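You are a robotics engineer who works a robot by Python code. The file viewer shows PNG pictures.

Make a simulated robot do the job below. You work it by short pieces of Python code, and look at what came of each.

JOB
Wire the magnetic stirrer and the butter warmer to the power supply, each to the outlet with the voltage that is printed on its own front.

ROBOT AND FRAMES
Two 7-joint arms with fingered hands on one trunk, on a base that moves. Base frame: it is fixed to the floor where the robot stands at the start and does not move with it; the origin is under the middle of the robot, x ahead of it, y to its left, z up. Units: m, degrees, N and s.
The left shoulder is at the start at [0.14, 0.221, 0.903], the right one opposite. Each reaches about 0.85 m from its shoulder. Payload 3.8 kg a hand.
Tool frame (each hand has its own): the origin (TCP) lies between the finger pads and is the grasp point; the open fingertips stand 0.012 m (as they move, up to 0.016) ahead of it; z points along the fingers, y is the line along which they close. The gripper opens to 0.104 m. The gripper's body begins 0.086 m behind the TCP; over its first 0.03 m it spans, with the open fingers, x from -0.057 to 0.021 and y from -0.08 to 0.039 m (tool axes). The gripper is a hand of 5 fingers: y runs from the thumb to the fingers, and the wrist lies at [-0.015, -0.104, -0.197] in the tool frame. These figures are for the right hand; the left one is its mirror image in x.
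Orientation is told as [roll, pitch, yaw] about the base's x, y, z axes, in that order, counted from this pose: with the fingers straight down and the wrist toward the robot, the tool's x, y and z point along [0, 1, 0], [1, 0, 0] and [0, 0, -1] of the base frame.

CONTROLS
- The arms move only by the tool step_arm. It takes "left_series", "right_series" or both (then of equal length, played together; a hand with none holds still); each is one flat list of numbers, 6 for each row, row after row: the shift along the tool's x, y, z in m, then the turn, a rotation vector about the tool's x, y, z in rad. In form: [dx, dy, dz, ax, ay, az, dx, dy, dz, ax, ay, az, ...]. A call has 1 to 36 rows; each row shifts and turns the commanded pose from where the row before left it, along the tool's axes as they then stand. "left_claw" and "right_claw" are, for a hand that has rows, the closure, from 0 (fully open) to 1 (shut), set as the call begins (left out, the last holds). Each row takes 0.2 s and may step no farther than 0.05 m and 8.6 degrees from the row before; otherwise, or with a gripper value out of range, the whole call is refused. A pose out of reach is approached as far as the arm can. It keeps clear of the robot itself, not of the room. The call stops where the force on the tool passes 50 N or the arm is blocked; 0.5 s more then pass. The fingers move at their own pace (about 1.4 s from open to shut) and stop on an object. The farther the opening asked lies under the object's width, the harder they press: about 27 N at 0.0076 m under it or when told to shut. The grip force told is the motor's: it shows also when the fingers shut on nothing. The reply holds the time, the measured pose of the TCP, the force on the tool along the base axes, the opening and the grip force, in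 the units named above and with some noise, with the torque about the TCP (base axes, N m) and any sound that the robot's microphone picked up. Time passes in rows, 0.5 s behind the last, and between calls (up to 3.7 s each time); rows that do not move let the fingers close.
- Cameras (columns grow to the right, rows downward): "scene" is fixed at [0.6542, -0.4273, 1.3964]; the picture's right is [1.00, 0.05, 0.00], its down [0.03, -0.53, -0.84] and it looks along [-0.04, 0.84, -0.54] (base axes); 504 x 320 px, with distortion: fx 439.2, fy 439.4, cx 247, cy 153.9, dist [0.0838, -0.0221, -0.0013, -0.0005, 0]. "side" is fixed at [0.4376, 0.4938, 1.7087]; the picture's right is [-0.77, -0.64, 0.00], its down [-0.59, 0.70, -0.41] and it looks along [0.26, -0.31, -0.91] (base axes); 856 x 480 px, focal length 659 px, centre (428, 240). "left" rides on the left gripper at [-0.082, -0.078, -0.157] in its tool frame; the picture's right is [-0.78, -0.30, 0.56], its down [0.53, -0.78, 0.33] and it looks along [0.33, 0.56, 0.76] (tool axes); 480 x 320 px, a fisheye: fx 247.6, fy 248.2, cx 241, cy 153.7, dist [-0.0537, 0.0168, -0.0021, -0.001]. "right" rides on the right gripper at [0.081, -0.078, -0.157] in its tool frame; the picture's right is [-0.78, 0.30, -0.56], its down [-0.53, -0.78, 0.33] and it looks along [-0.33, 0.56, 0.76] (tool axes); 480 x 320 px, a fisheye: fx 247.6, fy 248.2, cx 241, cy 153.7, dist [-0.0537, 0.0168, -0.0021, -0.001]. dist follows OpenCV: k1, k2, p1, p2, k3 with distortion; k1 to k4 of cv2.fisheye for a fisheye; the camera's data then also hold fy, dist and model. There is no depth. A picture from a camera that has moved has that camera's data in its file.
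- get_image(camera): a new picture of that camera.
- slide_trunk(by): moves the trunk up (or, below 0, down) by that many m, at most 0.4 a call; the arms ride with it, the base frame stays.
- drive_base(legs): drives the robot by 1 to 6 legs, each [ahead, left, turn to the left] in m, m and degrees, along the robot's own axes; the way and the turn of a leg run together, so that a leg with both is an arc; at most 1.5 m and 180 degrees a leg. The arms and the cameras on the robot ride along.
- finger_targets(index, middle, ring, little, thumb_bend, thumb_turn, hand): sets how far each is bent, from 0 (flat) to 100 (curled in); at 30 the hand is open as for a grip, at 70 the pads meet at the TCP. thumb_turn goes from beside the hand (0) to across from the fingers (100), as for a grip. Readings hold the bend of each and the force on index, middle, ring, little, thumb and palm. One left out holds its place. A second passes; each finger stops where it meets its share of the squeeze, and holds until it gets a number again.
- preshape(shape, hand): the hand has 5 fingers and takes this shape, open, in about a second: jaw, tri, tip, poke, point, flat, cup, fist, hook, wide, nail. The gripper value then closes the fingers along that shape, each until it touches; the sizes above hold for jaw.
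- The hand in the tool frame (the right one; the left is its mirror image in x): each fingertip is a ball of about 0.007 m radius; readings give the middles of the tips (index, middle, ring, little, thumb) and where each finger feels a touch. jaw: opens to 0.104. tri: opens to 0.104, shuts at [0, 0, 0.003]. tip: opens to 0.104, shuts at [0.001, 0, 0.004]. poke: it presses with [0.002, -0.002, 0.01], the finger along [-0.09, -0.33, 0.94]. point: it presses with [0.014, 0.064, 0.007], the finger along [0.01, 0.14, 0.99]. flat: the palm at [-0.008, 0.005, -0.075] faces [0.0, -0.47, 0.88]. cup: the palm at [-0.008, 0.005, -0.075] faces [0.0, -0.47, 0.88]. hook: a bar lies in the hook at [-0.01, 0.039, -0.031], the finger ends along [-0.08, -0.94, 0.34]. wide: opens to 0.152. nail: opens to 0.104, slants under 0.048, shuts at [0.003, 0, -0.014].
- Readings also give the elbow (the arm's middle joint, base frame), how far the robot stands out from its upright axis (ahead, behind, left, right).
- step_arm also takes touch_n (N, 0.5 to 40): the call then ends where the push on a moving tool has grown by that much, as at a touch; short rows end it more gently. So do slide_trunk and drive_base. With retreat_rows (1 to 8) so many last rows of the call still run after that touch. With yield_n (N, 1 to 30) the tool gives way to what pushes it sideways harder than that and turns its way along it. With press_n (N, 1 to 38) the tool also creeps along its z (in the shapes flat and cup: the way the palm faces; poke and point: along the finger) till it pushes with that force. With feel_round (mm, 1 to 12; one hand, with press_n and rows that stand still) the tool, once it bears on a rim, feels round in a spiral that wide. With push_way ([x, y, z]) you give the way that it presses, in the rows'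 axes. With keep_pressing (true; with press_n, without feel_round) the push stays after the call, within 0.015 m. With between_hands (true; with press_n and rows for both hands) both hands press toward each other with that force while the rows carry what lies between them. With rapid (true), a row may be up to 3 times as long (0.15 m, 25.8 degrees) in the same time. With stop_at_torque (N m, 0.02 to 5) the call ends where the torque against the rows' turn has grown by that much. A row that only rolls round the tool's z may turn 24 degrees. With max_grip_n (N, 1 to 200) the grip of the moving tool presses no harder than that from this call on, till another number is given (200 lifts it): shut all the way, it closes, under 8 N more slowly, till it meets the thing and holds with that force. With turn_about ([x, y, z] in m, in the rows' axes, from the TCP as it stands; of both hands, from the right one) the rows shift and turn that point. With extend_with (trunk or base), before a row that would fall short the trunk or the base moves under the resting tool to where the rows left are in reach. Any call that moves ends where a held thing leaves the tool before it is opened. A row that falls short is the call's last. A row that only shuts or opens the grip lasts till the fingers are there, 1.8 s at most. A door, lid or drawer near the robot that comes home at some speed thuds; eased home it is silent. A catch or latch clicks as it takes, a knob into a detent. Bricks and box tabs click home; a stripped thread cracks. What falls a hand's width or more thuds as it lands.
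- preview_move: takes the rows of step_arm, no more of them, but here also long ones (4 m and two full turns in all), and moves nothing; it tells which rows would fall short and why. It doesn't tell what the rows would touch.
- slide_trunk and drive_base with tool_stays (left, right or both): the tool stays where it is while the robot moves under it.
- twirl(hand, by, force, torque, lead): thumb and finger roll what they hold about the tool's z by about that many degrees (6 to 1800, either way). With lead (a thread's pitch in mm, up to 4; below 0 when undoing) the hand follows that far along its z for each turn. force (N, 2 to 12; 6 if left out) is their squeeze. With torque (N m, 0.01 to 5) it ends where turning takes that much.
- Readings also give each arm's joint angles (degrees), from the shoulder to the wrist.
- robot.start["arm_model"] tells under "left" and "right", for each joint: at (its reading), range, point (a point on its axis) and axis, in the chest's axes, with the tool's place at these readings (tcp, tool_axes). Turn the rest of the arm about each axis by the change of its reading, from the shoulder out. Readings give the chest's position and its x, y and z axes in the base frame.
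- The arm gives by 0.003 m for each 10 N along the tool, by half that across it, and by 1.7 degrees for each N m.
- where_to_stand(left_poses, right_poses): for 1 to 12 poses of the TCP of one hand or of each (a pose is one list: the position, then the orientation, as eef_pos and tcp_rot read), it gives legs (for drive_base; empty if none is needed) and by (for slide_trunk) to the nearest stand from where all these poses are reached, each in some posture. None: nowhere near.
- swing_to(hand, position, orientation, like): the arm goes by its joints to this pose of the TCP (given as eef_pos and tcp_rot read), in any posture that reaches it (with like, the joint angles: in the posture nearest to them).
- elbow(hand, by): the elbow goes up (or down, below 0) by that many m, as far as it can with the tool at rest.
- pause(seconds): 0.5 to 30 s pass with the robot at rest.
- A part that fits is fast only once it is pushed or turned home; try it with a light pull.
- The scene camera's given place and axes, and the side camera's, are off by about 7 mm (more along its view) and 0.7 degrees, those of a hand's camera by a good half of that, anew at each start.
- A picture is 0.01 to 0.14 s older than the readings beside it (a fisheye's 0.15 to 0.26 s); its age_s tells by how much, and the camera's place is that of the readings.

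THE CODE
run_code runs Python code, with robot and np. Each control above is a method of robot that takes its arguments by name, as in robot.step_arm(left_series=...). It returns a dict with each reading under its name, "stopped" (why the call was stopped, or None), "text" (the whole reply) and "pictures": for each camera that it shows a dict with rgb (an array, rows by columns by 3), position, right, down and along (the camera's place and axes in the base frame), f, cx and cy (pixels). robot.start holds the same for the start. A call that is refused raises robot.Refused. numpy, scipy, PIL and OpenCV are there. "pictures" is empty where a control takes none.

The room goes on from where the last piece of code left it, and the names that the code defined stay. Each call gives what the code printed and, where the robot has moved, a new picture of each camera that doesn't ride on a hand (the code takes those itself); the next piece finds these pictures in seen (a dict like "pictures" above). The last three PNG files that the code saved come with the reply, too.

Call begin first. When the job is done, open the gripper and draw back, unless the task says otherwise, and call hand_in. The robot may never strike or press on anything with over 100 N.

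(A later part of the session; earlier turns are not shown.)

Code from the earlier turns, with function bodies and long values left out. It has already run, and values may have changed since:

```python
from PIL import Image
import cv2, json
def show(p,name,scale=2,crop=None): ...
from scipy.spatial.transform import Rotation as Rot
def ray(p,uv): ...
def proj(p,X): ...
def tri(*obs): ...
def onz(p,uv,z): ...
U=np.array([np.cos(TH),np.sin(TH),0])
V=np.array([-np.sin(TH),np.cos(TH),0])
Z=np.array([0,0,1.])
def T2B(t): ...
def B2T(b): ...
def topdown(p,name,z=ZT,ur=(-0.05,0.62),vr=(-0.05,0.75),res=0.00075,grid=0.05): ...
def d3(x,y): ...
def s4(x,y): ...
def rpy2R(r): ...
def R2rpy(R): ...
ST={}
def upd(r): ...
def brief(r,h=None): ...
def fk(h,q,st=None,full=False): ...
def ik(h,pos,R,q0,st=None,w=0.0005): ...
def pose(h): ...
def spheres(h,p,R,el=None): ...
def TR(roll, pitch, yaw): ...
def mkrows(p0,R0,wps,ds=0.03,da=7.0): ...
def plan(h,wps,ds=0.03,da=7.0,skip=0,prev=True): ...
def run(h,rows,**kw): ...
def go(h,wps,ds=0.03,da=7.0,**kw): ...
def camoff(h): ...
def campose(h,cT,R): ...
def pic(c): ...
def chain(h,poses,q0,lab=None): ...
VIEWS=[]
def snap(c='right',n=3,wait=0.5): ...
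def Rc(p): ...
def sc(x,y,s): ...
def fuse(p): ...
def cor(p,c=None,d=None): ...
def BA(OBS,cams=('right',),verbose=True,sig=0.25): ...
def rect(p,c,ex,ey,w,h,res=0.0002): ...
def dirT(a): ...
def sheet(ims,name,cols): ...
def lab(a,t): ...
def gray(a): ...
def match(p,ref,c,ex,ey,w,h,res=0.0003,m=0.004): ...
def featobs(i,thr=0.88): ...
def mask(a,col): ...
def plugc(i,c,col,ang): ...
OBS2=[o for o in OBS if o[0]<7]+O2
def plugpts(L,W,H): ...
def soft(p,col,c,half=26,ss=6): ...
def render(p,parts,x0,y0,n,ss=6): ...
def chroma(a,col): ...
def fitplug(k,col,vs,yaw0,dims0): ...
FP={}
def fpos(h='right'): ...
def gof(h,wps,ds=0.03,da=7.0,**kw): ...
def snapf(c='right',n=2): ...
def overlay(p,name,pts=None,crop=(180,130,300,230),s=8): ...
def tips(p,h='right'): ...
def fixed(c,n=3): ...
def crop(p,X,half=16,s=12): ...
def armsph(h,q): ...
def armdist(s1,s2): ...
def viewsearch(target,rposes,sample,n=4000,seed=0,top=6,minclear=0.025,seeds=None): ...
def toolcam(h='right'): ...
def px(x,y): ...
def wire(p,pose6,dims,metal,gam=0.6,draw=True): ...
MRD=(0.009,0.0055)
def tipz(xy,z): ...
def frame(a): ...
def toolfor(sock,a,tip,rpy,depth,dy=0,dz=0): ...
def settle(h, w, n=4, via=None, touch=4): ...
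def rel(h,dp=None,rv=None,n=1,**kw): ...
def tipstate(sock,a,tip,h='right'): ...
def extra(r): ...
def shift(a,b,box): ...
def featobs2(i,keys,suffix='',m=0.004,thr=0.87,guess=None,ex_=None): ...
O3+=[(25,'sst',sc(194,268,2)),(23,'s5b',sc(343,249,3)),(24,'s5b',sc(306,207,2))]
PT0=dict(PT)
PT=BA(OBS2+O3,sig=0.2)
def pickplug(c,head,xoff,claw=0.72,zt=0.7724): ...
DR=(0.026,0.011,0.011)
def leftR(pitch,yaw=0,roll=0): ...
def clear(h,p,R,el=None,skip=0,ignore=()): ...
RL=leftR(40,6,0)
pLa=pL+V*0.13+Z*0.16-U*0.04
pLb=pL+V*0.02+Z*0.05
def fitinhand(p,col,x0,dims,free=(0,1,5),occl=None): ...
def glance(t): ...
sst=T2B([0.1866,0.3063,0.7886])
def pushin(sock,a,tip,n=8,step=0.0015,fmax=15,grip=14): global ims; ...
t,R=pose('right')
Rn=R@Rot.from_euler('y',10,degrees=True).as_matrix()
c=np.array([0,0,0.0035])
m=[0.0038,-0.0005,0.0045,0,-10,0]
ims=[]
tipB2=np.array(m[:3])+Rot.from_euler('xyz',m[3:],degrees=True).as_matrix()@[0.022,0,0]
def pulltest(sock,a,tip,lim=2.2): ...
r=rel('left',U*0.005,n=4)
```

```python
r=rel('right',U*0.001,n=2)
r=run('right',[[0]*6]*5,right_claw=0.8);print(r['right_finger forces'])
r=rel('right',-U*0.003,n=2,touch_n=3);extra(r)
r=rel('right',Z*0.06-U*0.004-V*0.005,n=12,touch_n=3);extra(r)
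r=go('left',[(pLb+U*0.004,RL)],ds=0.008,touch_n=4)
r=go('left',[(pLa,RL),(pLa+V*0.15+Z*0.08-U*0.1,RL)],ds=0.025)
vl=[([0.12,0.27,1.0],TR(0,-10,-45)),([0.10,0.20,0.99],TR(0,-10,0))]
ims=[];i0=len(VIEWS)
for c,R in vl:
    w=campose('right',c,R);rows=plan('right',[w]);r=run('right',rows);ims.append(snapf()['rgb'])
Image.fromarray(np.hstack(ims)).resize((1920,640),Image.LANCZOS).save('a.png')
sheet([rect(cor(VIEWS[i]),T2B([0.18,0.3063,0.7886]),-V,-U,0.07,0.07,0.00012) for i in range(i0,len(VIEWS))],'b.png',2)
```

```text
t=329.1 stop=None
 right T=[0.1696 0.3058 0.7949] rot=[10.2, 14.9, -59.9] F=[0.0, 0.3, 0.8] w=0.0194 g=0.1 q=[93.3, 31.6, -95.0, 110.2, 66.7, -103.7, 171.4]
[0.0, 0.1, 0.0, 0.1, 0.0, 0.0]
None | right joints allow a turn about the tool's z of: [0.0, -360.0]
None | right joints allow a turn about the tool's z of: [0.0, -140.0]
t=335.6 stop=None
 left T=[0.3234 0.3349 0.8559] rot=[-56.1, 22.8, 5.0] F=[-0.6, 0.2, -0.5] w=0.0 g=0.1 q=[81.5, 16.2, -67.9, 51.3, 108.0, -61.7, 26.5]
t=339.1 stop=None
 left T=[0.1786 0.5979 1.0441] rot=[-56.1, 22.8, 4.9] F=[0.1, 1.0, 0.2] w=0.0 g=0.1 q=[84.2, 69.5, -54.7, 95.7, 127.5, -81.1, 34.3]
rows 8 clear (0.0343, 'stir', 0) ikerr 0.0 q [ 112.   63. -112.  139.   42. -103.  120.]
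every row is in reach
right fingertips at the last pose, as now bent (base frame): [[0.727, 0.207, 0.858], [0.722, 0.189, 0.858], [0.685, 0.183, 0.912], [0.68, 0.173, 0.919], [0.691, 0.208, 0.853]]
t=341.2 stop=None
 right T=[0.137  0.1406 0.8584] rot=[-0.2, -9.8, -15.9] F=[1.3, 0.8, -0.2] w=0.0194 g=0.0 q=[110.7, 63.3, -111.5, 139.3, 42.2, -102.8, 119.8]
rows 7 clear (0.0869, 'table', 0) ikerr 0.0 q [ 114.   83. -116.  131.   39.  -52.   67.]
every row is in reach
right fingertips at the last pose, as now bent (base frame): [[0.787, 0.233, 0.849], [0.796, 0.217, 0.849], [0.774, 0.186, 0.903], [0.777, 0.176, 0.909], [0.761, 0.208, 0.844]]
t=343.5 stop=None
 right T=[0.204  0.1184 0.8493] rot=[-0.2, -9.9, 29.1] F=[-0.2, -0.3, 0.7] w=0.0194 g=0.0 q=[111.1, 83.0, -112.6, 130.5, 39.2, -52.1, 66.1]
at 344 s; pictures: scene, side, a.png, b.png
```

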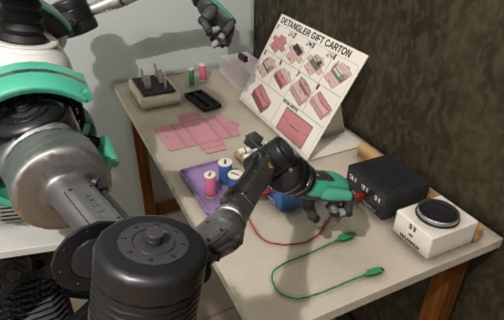

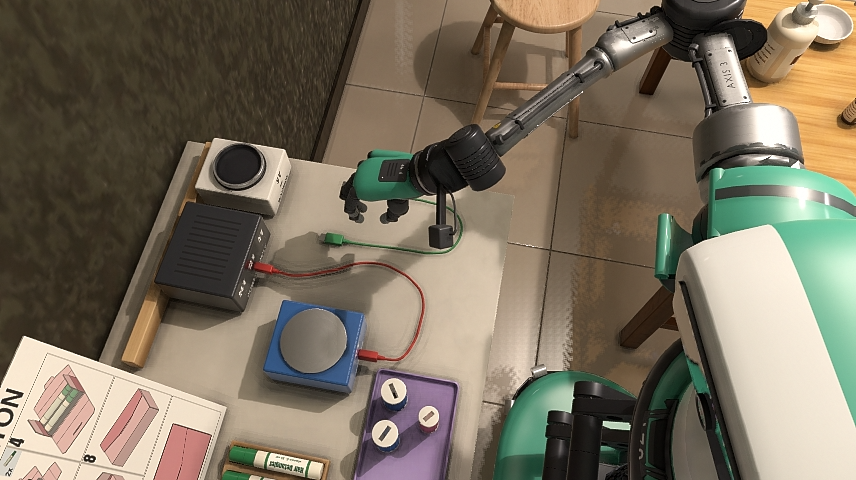

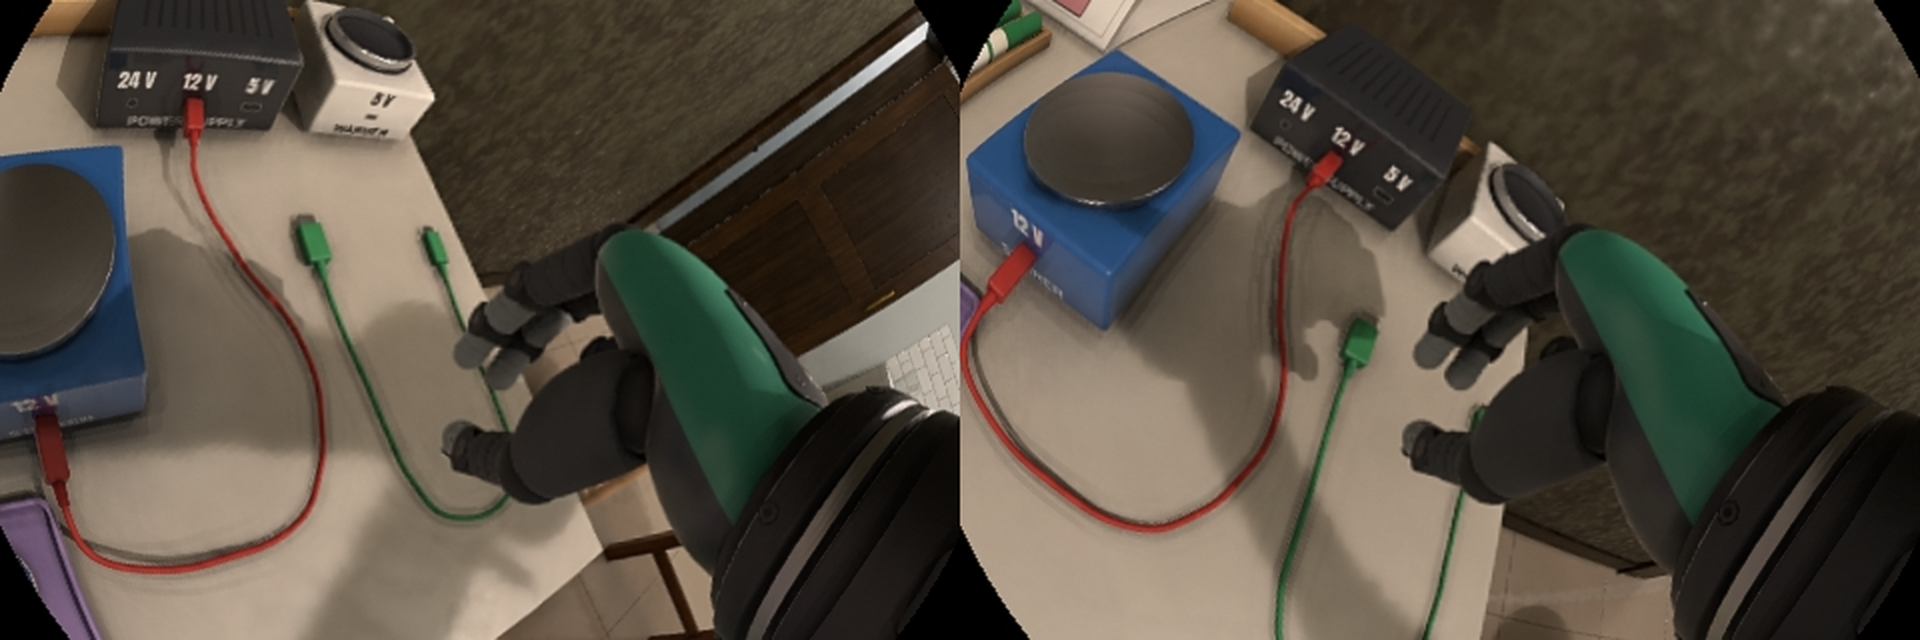

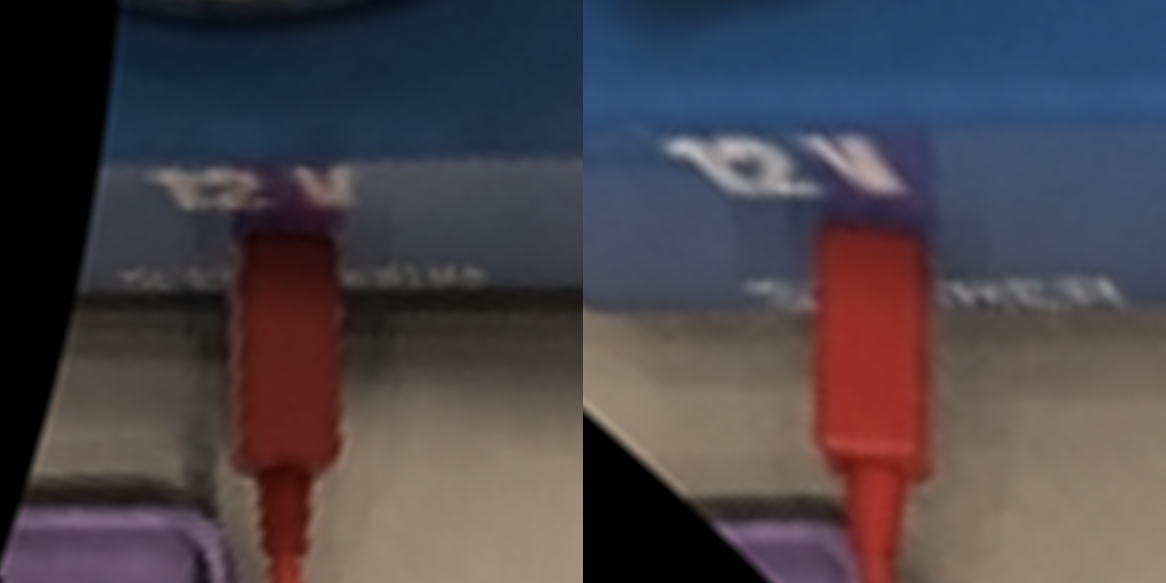

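```python
def g_(a,g=0.6): return (255*(a/255.)**g).astype(np.uint8)
a=[g_(rect(cor(VIEWS[i]),PT0['s5'],dirT(-95.2),-Z,0.03,0.02,0.00007)) for i in(0,3,5,6)]+[g_(rect(cor(VIEWS[i]),PT['LWs'],-V,-Z,0.03,0.02,0.00007)) for i in(0,3,4,5)]
sheet(a,'a.png',4)
i0=len(VIEWS)-2
vl=[([0.22,0.16,0.985],TR(0,0,-40)),([0.30,0.15,0.985],TR(0,0,-90))]
for c,R in vl:
    w=campose('right',c,R);rows=plan('right',[w]);r=run('right',rows);snapf(n=4)
sheet([g_(rect(cor(VIEWS[i]),c,-V,-U,0.05,0.06,0.00012),0.8) for c in(T2B([0.268,0.131,0.768]),T2B([0.26,0.031,0.766])) for i in range(i0,len(VIEWS))],'b.png',4)
Image.fromarray(np.hstack([VIEWS[-2]['rgb'],VIEWS[-1]['rgb']])).resize((1920,640),Image.LANCZOS).save('c.png')
```

```text
rows 6 clear (0.066, 'table', 0) ikerr 0.0 q [ 110.   71. -111.  115.   49.  -76.   93.]
every row is in reach
right fingertips at the last pose, as now bent (base frame): [[0.85, 0.172, 0.824], [0.847, 0.154, 0.824], [0.82, 0.143, 0.883], [0.817, 0.132, 0.89], [0.814, 0.169, 0.825]]
t=345.6 stop=None
 right T=[0.2265 0.0473 0.8289] rot=[0.6, 0.2, -11.0] F=[0.6, 0.0, 1.2] w=0.0194 g=0.0 q=[110.8, 71.3, -111.6, 115.3, 49.1, -75.0, 92.8]
rows 8 clear (0.066, 'table', 0) ikerr 0.0 q [ 106.   52. -106.  100.   66. -104.  137.]
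every row is in reach
right fingertips at the last pose, as now bent (base frame): [[0.829, 0.173, 0.824], [0.813, 0.164, 0.824], [0.787, 0.178, 0.883], [0.777, 0.173, 0.89], [0.804, 0.199, 0.825]]
t=348.1 stop=None
 right T=[0.2206 0.0716 0.8303] rot=[0.3, -0.4, -60.8] F=[-0.5, 0.1, 0.0] w=0.0194 g=0.1 q=[108.2, 51.5, -108.1, 101.1, 66.4, -104.3, 137.9]
at 349 s; pictures: scene, side, a.png, b.png, c.png
```

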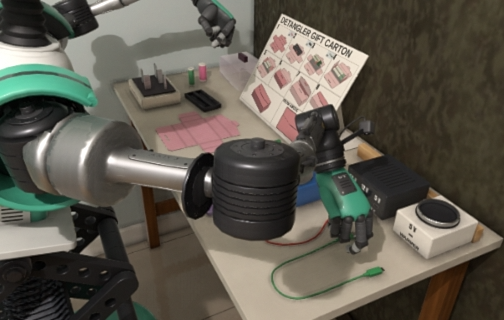

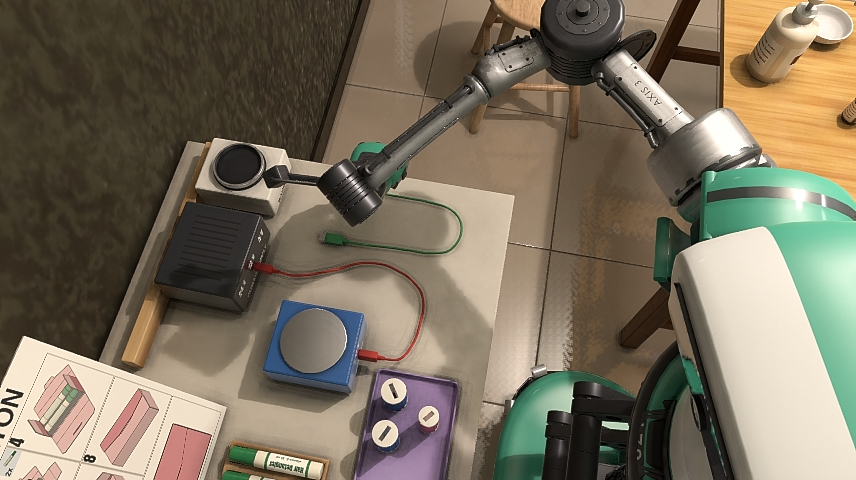

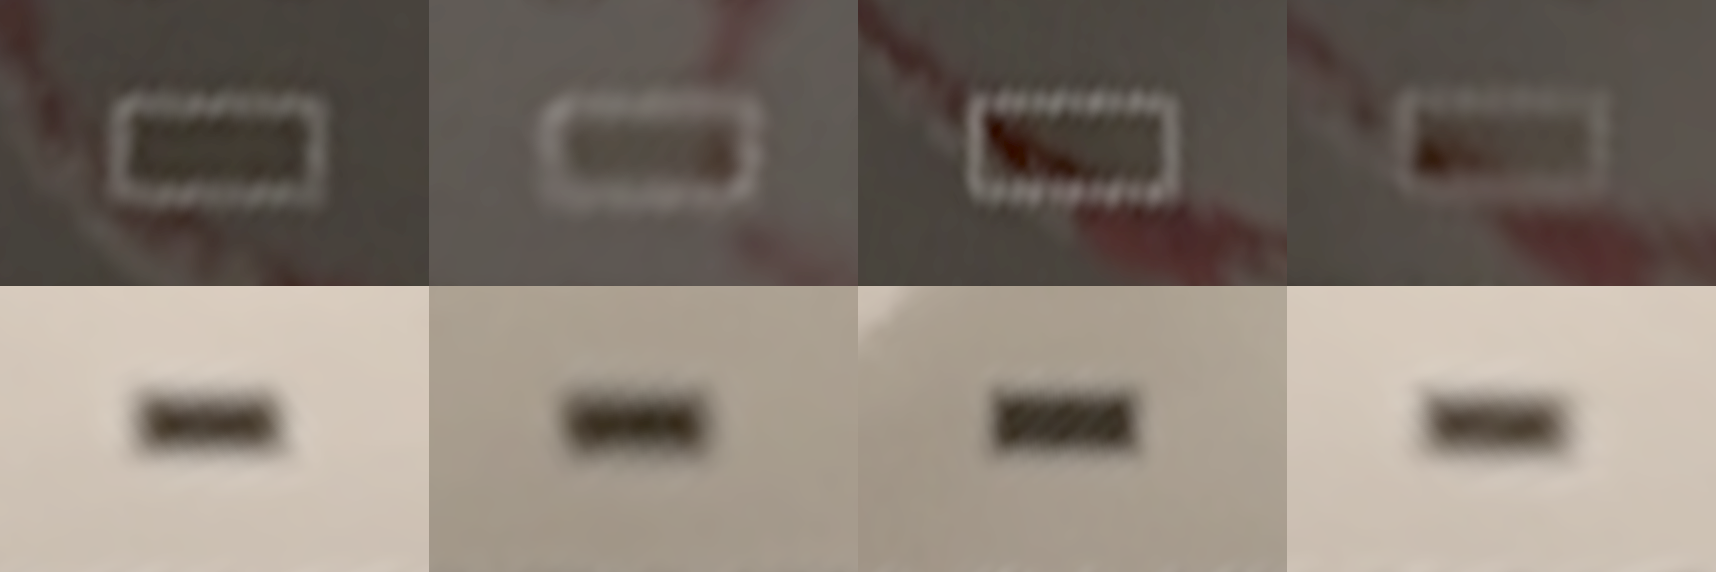

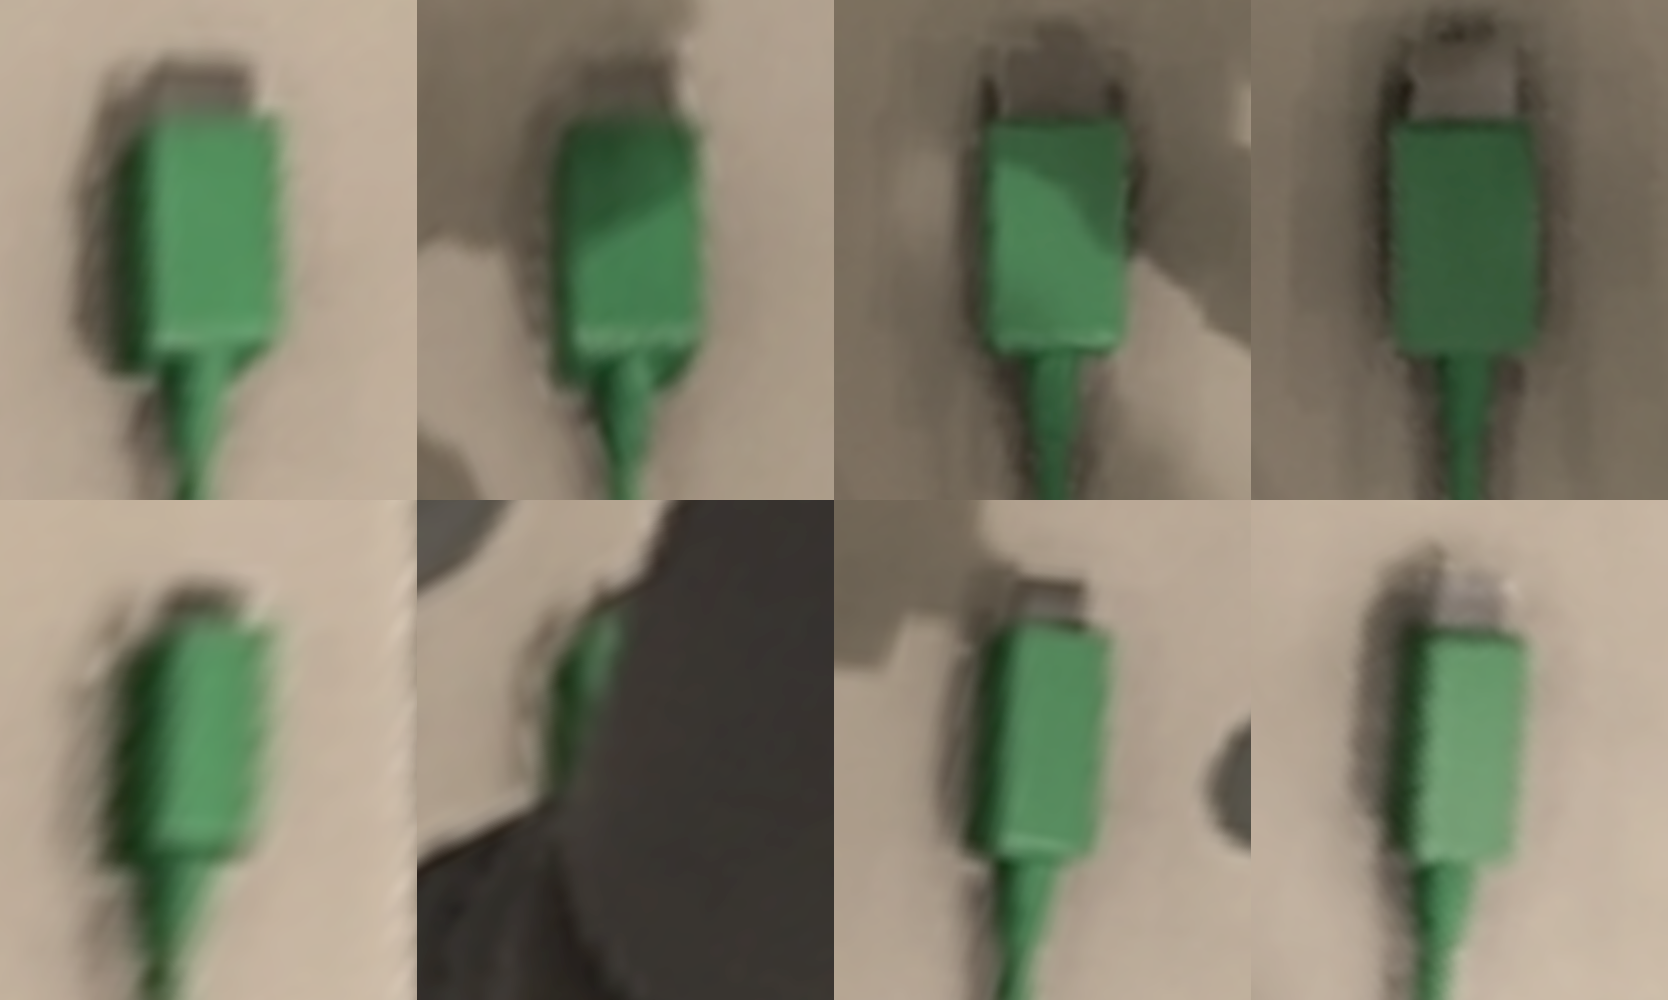

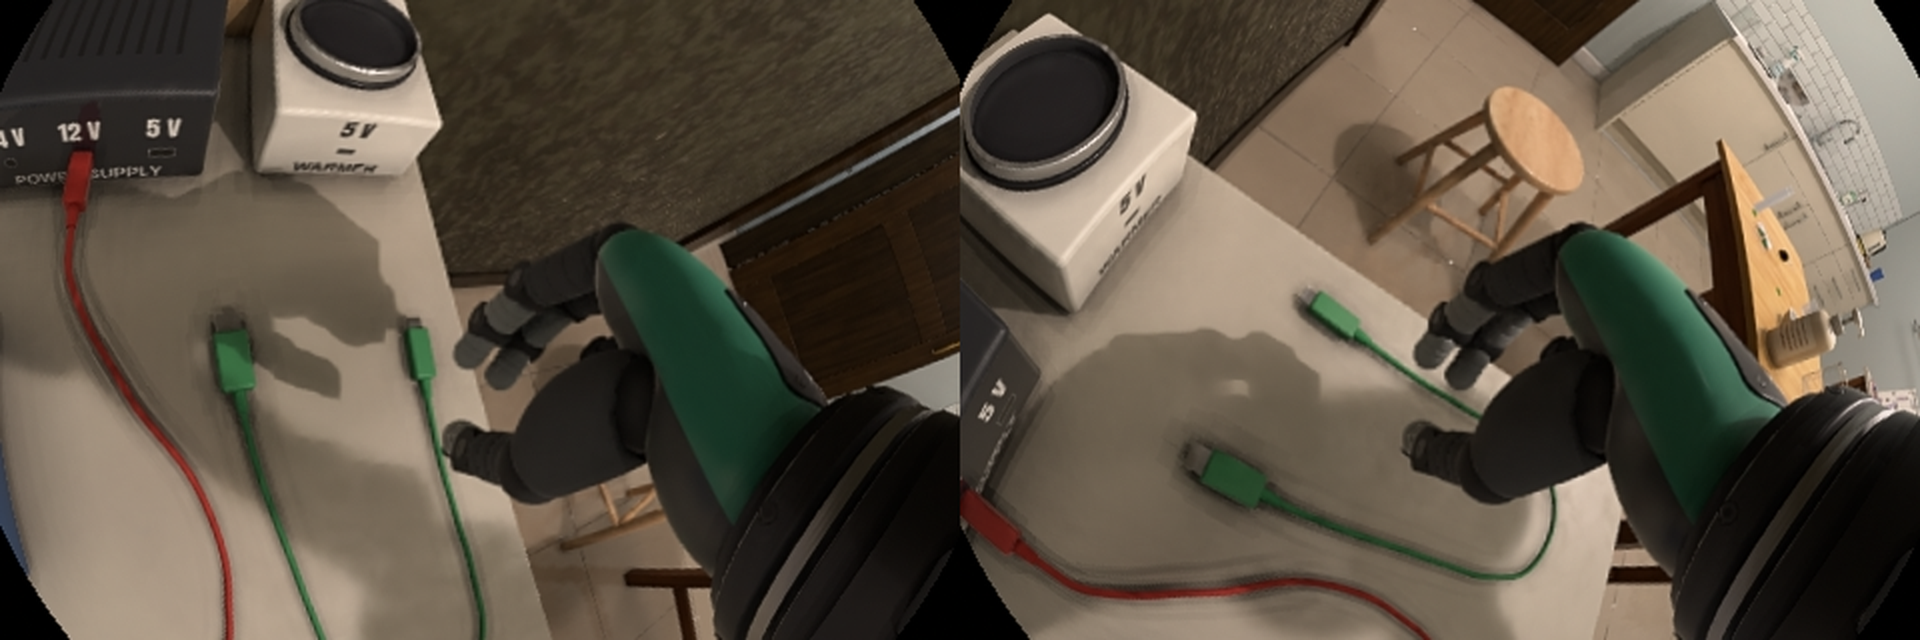

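```python
O4=[]
for i in range(i0,len(VIEWS)):
    O4+=featobs2(i,['LW5','LWW','LWs'])+featobs2(i,['L24','L12','L5'],'b',0.004,ex_=dirT(-91))
for i,k,c in[(i0,'gA2',PT['gA']),(i0+1,'gA2',PT['gA']),(i0+2,'gA2',PT['gA']),(i0+3,'gA2',PT['gA']),(i0,'gB2',PT['gB']),(i0+2,'gB2',PT['gB']),(i0+3,'gB2',PT['gB'])]:
    uv=plugc(i,c,'g',0)
    if uv: O4.append((i,k,uv))
print([(i,k) for i,k,_ in O4])
PT=BA(OBS2+O3+O4,sig=0.2,verbose=False)
for k in('L24b','L12b','L5b','s5b','LWs','sw','LW5','LWW','gA2','gB2'): print(k,B2T(PT[k]))
print([np.round(VIEWS[i]['d']*1000,1) for i in range(i0,len(VIEWS))])
FP['gA2']=fitplug('gA2','g',list(range(i0,i0+4)),0,[27,16,8]);FP['gB2']=fitplug('gB2','g',[i0,i0+2,i0+3],-5,[27,11,7])
def cross(a):
    a=a.copy();h,w=a.shape[:2];cv2.line(a,(w//2,0),(w//2,h),(0,255,255),1);cv2.line(a,(0,h//2),(w,h//2),(0,255,255),1);return a
s5=T2B([0.3699,0.1626,0.7884]);sw=T2B([0.3711,0.0606,0.7879])
sheet([cross(g_(rect(cor(VIEWS[i]),s5,dirT(-90.9),-Z,0.026,0.018,0.00007))) for i in(23,24,i0,i0+1,i0+2)]+[cross(g_(rect(cor(VIEWS[i]),sw,-V,-Z,0.026,0.018,0.00007))) for i in(0,3,4,24,i0+2)],'a.png',5)
```

```text
[(42, 'LW5'), (42, 'LWW'), (42, 'LWs'), (42, 'L24b'), (42, 'L12b'), (42, 'L5b'), (43, 'L24b'), (43, 'L12b'), (43, 'L5b'), (44, 'LW5'), (44, 'LWW'), (44, 'LWs'), (44, 'L12b'), (44, 'L5b'), (45, 'L5b'), (42, 'gA2'), (43, 'gA2'), (44, 'gA2'), (45, 'gA2'), (42, 'gB2'), (44, 'gB2'), (45, 'gB2')]
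right [-0.0008 -0.0003 -0.0051 -0.0006  0.0017 -0.002 ] sd [0.0005 0.0004 0.0004 0.0012 0.0012 0.0013]
rms 0.14065064933080176 n 137
L24b [0.3717 0.248  0.8049]
L12b [0.371  0.2052 0.8052]
L5b [0.3704 0.1623 0.8056]
s5b [0.3702 0.1627 0.7877]
LWs [0.3715 0.0603 0.7872]
sw [0.3712 0.0606 0.7879]
LW5 [0.3719 0.0606 0.8007]
LWW [0.3719 0.0604 0.7755]
gA2 [0.2695 0.1303 0.7658]
gB2 [0.2629 0.0284 0.7602]
[array([ 0. , -0.2,  0.2,  0.2, -0.8, -0.4]), array([ 0.2,  0.2,  0.2,  0.3, -0.7,  0.5]), array([-0.3,  0.4,  0.5,  0.5,  0.1,  1.5]), array([ 0. , -0.1, -0.1, -0.3, -0.1, -1.9])]
gA2 [0.2699 0.1303 0.7654] [-0.4 25.3 14.2  6.9]
gB2 [0.2615 0.0313 0.7644] [-5.8 23.3  9.5  6. ]
at 349 s; pictures: a.png
```

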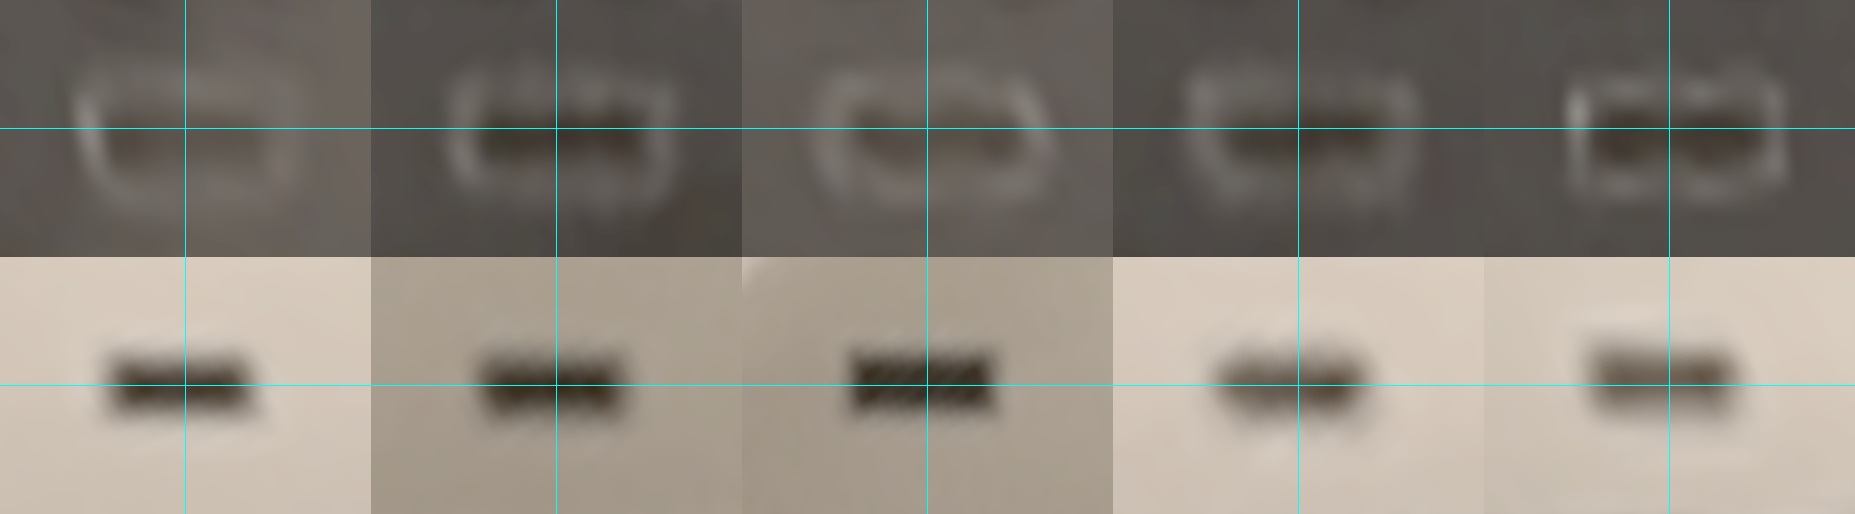

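```python
s5=T2B([0.3702,0.1622,0.7884]);sw=T2B([0.3713,0.0607,0.7882])
DA=(0.027,0.016,0.008);MA=(0.009,0.012,0.0045);DM,MM=DA,MA
g,Rg,est=pickplug(FP['gA2'][0],-0.4,0.001,claw=0.72)
r=rel('right',-Z*0.005,n=10,touch_n=1.5);extra(r)
p=snapf();print(B2T(p['tcpf']),ST['right_mean force'],ST['right_finger forces'],ST['right_fingertips'])
zc=(p['tcpf'][2]-0.7648)*1000
y=fitinhand(p,'g',[1,0,zc,0,0,0],DA);print(y)
Image.fromarray(wire(p,y,DA,MA)).save('a.png')
```

```text
t=350.4 stop=None
 right T=[0.2689 0.1303 0.7988] rot=[-0.1, 0.1, -61.7] F=[0.1, 0.2, -0.3] w=0.0263 g=0.0 q=[102.0, 35.6, -106.4, 83.7, 67.7, -101.9, 138.7]
errs mm [[0.0, 0.0, 0.0], [1.5, -0.7, 0.2], [-0.6, 1.1, 1.6], [-0.4, -0.0, 2.2]] est-target [-0.16 -0.04  0.4 ] rot err [-0.09 -0.31 -0.12]
None | right joints allow a turn about the tool's z of: [50.0, -110.0]
[0.267  0.1304 0.7725] [-0.53, -0.17, 0.57] [0.0, 0.0, 0.0, 0.1, 0.7, 0.0] [[0.0096, 0.0208, 0.0043], [-0.009, 0.0209, 0.0037], [-0.0249, -0.0075, -0.0553], [-0.0354, -0.0081, -0.0623], [0.0006, -0.0231, 0.0029]]
[ 0.      0.0007  0.0077  0.      0.     -0.0485]
at 358 s; pictures: scene, side, a.png
```

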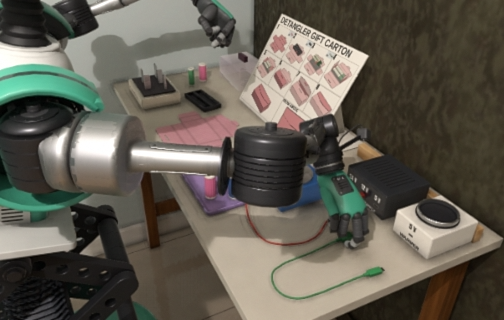

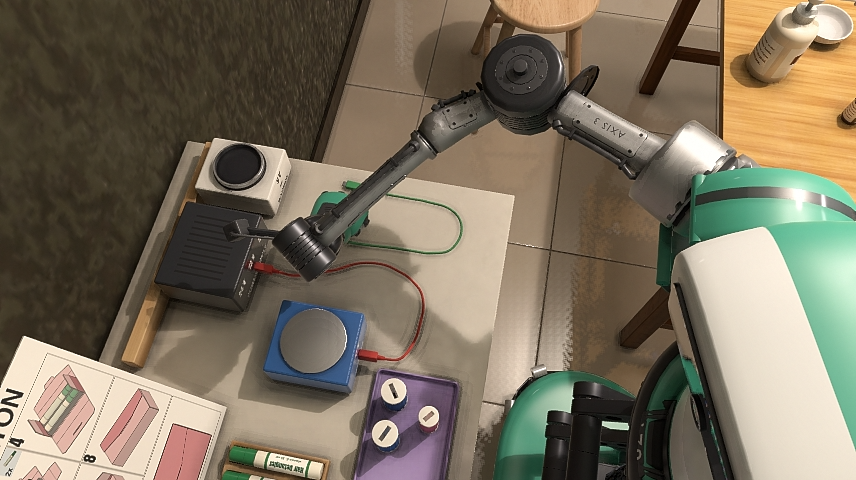

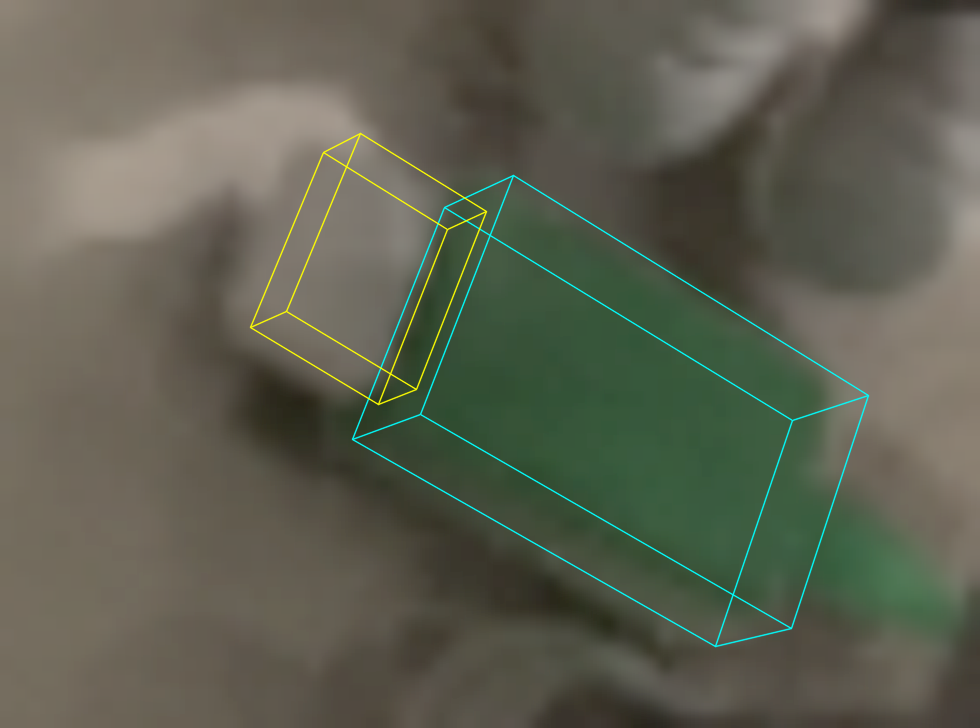

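```python
r=rel('right',-Z*0.0015+U*0.0007,n=3,touch_n=2.5);upd(robot.pause(seconds=0.5));print(ST['right_mean force'],ST['right_finger forces'],B2T(fpos()[0]))
m=[0.0012,0.0,0.0072,0,0,0];DR0,MRD0=DR,MRD
def glance(t,g=0.5):
    p=pic('right');ims.append(lab(cv2.resize(wire(p,m,DM,MM,g),None,fx=0.6,fy=0.6),t));print(t,ST['right_grasp_force'],ST['right_finger forces'],ST.get('right_touch'),ST['right_fingertips'][:2],ST['right_fingertips'][4],ST['right_wrist_force']);return p
ims=[];glance('open')
r=run('right',[[0]*6]*7,right_claw=1.0,max_grip_n=5);glance('5')
r=run('right',[[0]*6]*4,right_claw=1.0,max_grip_n=10);glance('10');zg=fpos()[0][2];print(zg)
r=rel('right',Z*0.012,n=6);upd(robot.pause(seconds=0.5));glance('lift')
sheet(ims,'a.png',2)
```

```text
[-0.46, -0.07, 1.05] [0.0, 0.1, 0.0, 0.1, 1.2, 0.0] [0.2676 0.1301 0.773 ]
open 0.0 [0.0, 0.5, 0.0, 0.0, 0.1, 0.0] [None, [-0.0126, 0.0199, 0.0116], None, None, None] [[0.0096, 0.0208, 0.0043], [-0.0093, 0.0222, 0.0041]] [0.0001, -0.0232, 0.0027] [-0.4, 0.6, 0.0]
t=362.8 stop=None
 right T=[0.2673 0.1301 0.7726] rot=[0.2, -0.3, -61.5] F=[0.6, 0.3, 0.7] w=0.0115 g=5.3 q=[101.4, 35.0, -109.0, 83.4, 67.4, -99.1, 140.4]
5 5.3 [3.0, 2.7, 0.1, 0.1, 6.7, 0.0] [[0.0086, 0.0057, 0.0031], [-0.0092, 0.0071, 0.0047], None, None, [0.0012, -0.013, 0.0053]] [[0.0089, 0.0114, 0.0044], [-0.0085, 0.0119, 0.0035]] [-0.0007, -0.0163, 0.003] [0.6, 0.3, 0.7]
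t=363.6 stop=None
 right T=[0.2673 0.1301 0.7724] rot=[0.2, -0.3, -61.5] F=[-0.1, -0.2, 0.3] w=0.0116 g=10.7 q=[101.3, 35.0, -109.0, 83.4, 67.4, -99.1, 140.4]
10 10.7 [5.6, 4.5, 0.1, 0.1, 10.6, 0.0] [[0.008, 0.0055, 0.0043], [-0.0093, 0.0063, 0.0043], None, None, [0.0007, -0.0112, 0.0023]] [[0.0089, 0.0114, 0.0044], [-0.0085, 0.0119, 0.0035]] [-0.0002, -0.0159, 0.0025] [-0.1, -0.2, 0.3]
0.7728917026304345
lift 9.8 [5.5, 4.5, 0.0, 0.0, 10.0, 0.0] [[0.0084, 0.0054, 0.0041], [-0.0088, 0.007, 0.0041], None, None, [0.0005, -0.0106, 0.0028]] [[0.0089, 0.0114, 0.0044], [-0.0085, 0.0119, 0.0035]] [-0.0002, -0.0159, 0.0025] [0.1, -0.9, 0.7]
at 366 s; pictures: scene, side, a.png
```

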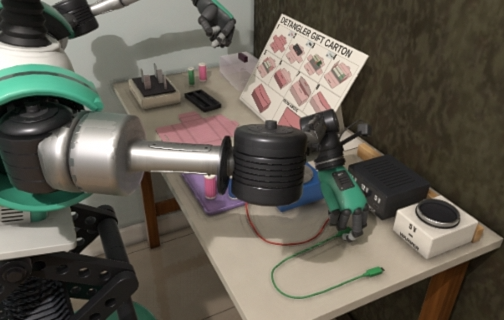

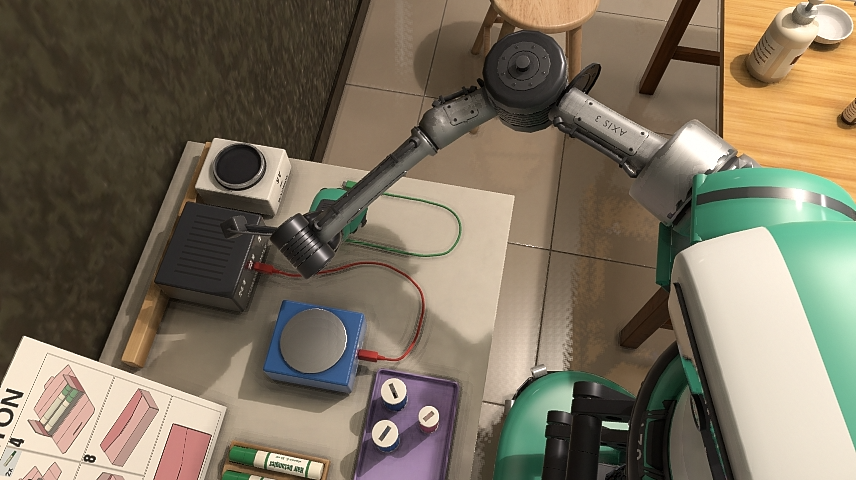

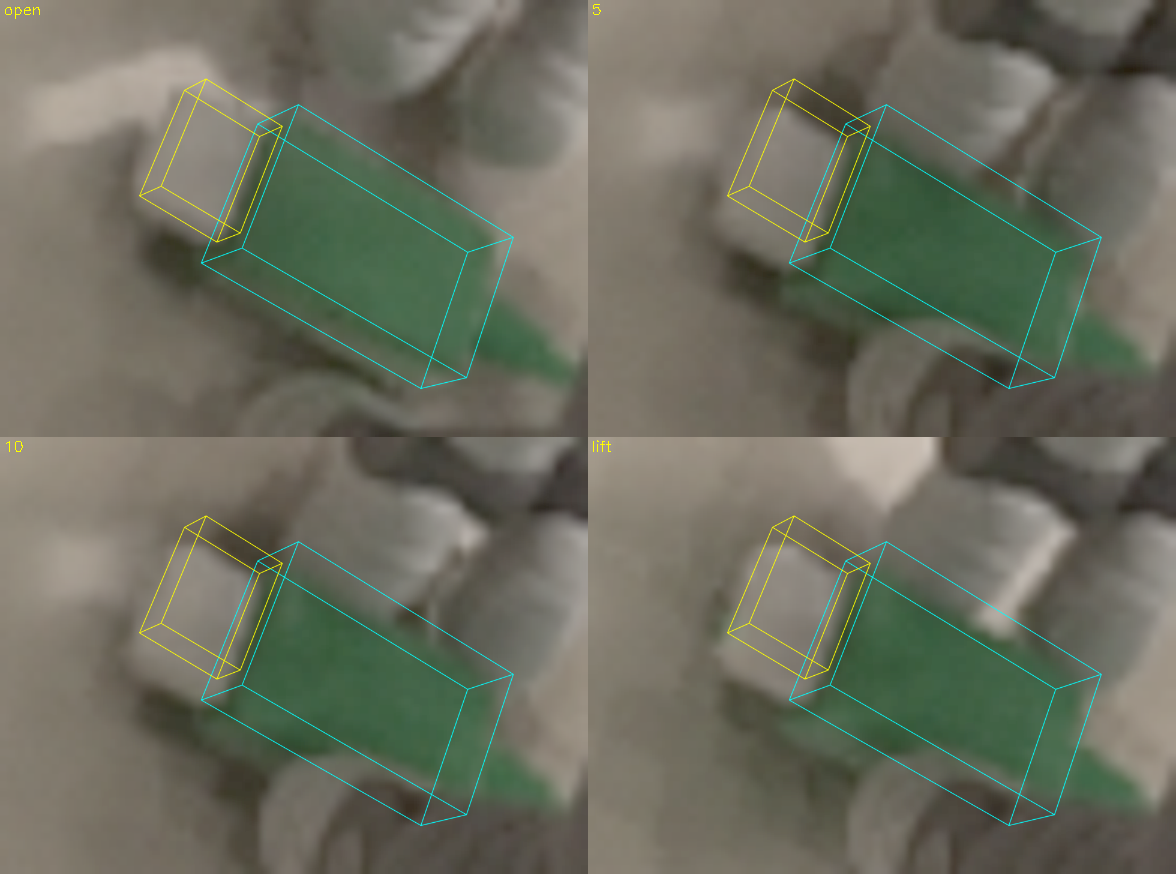

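```python
a5=-0.9
m=[0.0015,-0.0023,0.0075,0,0,-2]
def mtip(m,L): return np.array(m[:3])+Rot.from_euler('xyz',m[3:],degrees=True).as_matrix()@[L,0,0]
w=toolfor(s5,a5,mtip(m,0.0225),m[3:],-0.035)
r=go('right',[(w[0]+Z*0.004,w[1])],ds=0.005,touch_n=4)
p=snapf(n=4);print(ST['right_finger forces'],ST.get('right_touch'))
sheet([wire(p,m,DA,MA),wire(p,0,0,0,draw=False)],'a.png',2);show(p,'b.png',2)
```

```text
t=369.1 stop=None
 right T=[0.3105 0.1607 0.7989] rot=[0.1, 0.2, -63.7] F=[-0.3, -0.1, 0.3] w=0.0119 g=9.9 q=[101.3, 24.8, -105.4, 68.2, 69.5, -101.7, 135.5]
[5.3, 4.5, 0.1, 0.1, 9.6, 0.0] [[0.0086, 0.0064, 0.0043], [-0.0094, 0.0051, 0.0034], None, None, [0.0007, -0.0107, 0.0027]]
at 370 s; pictures: scene, side, a.png, b.png
```

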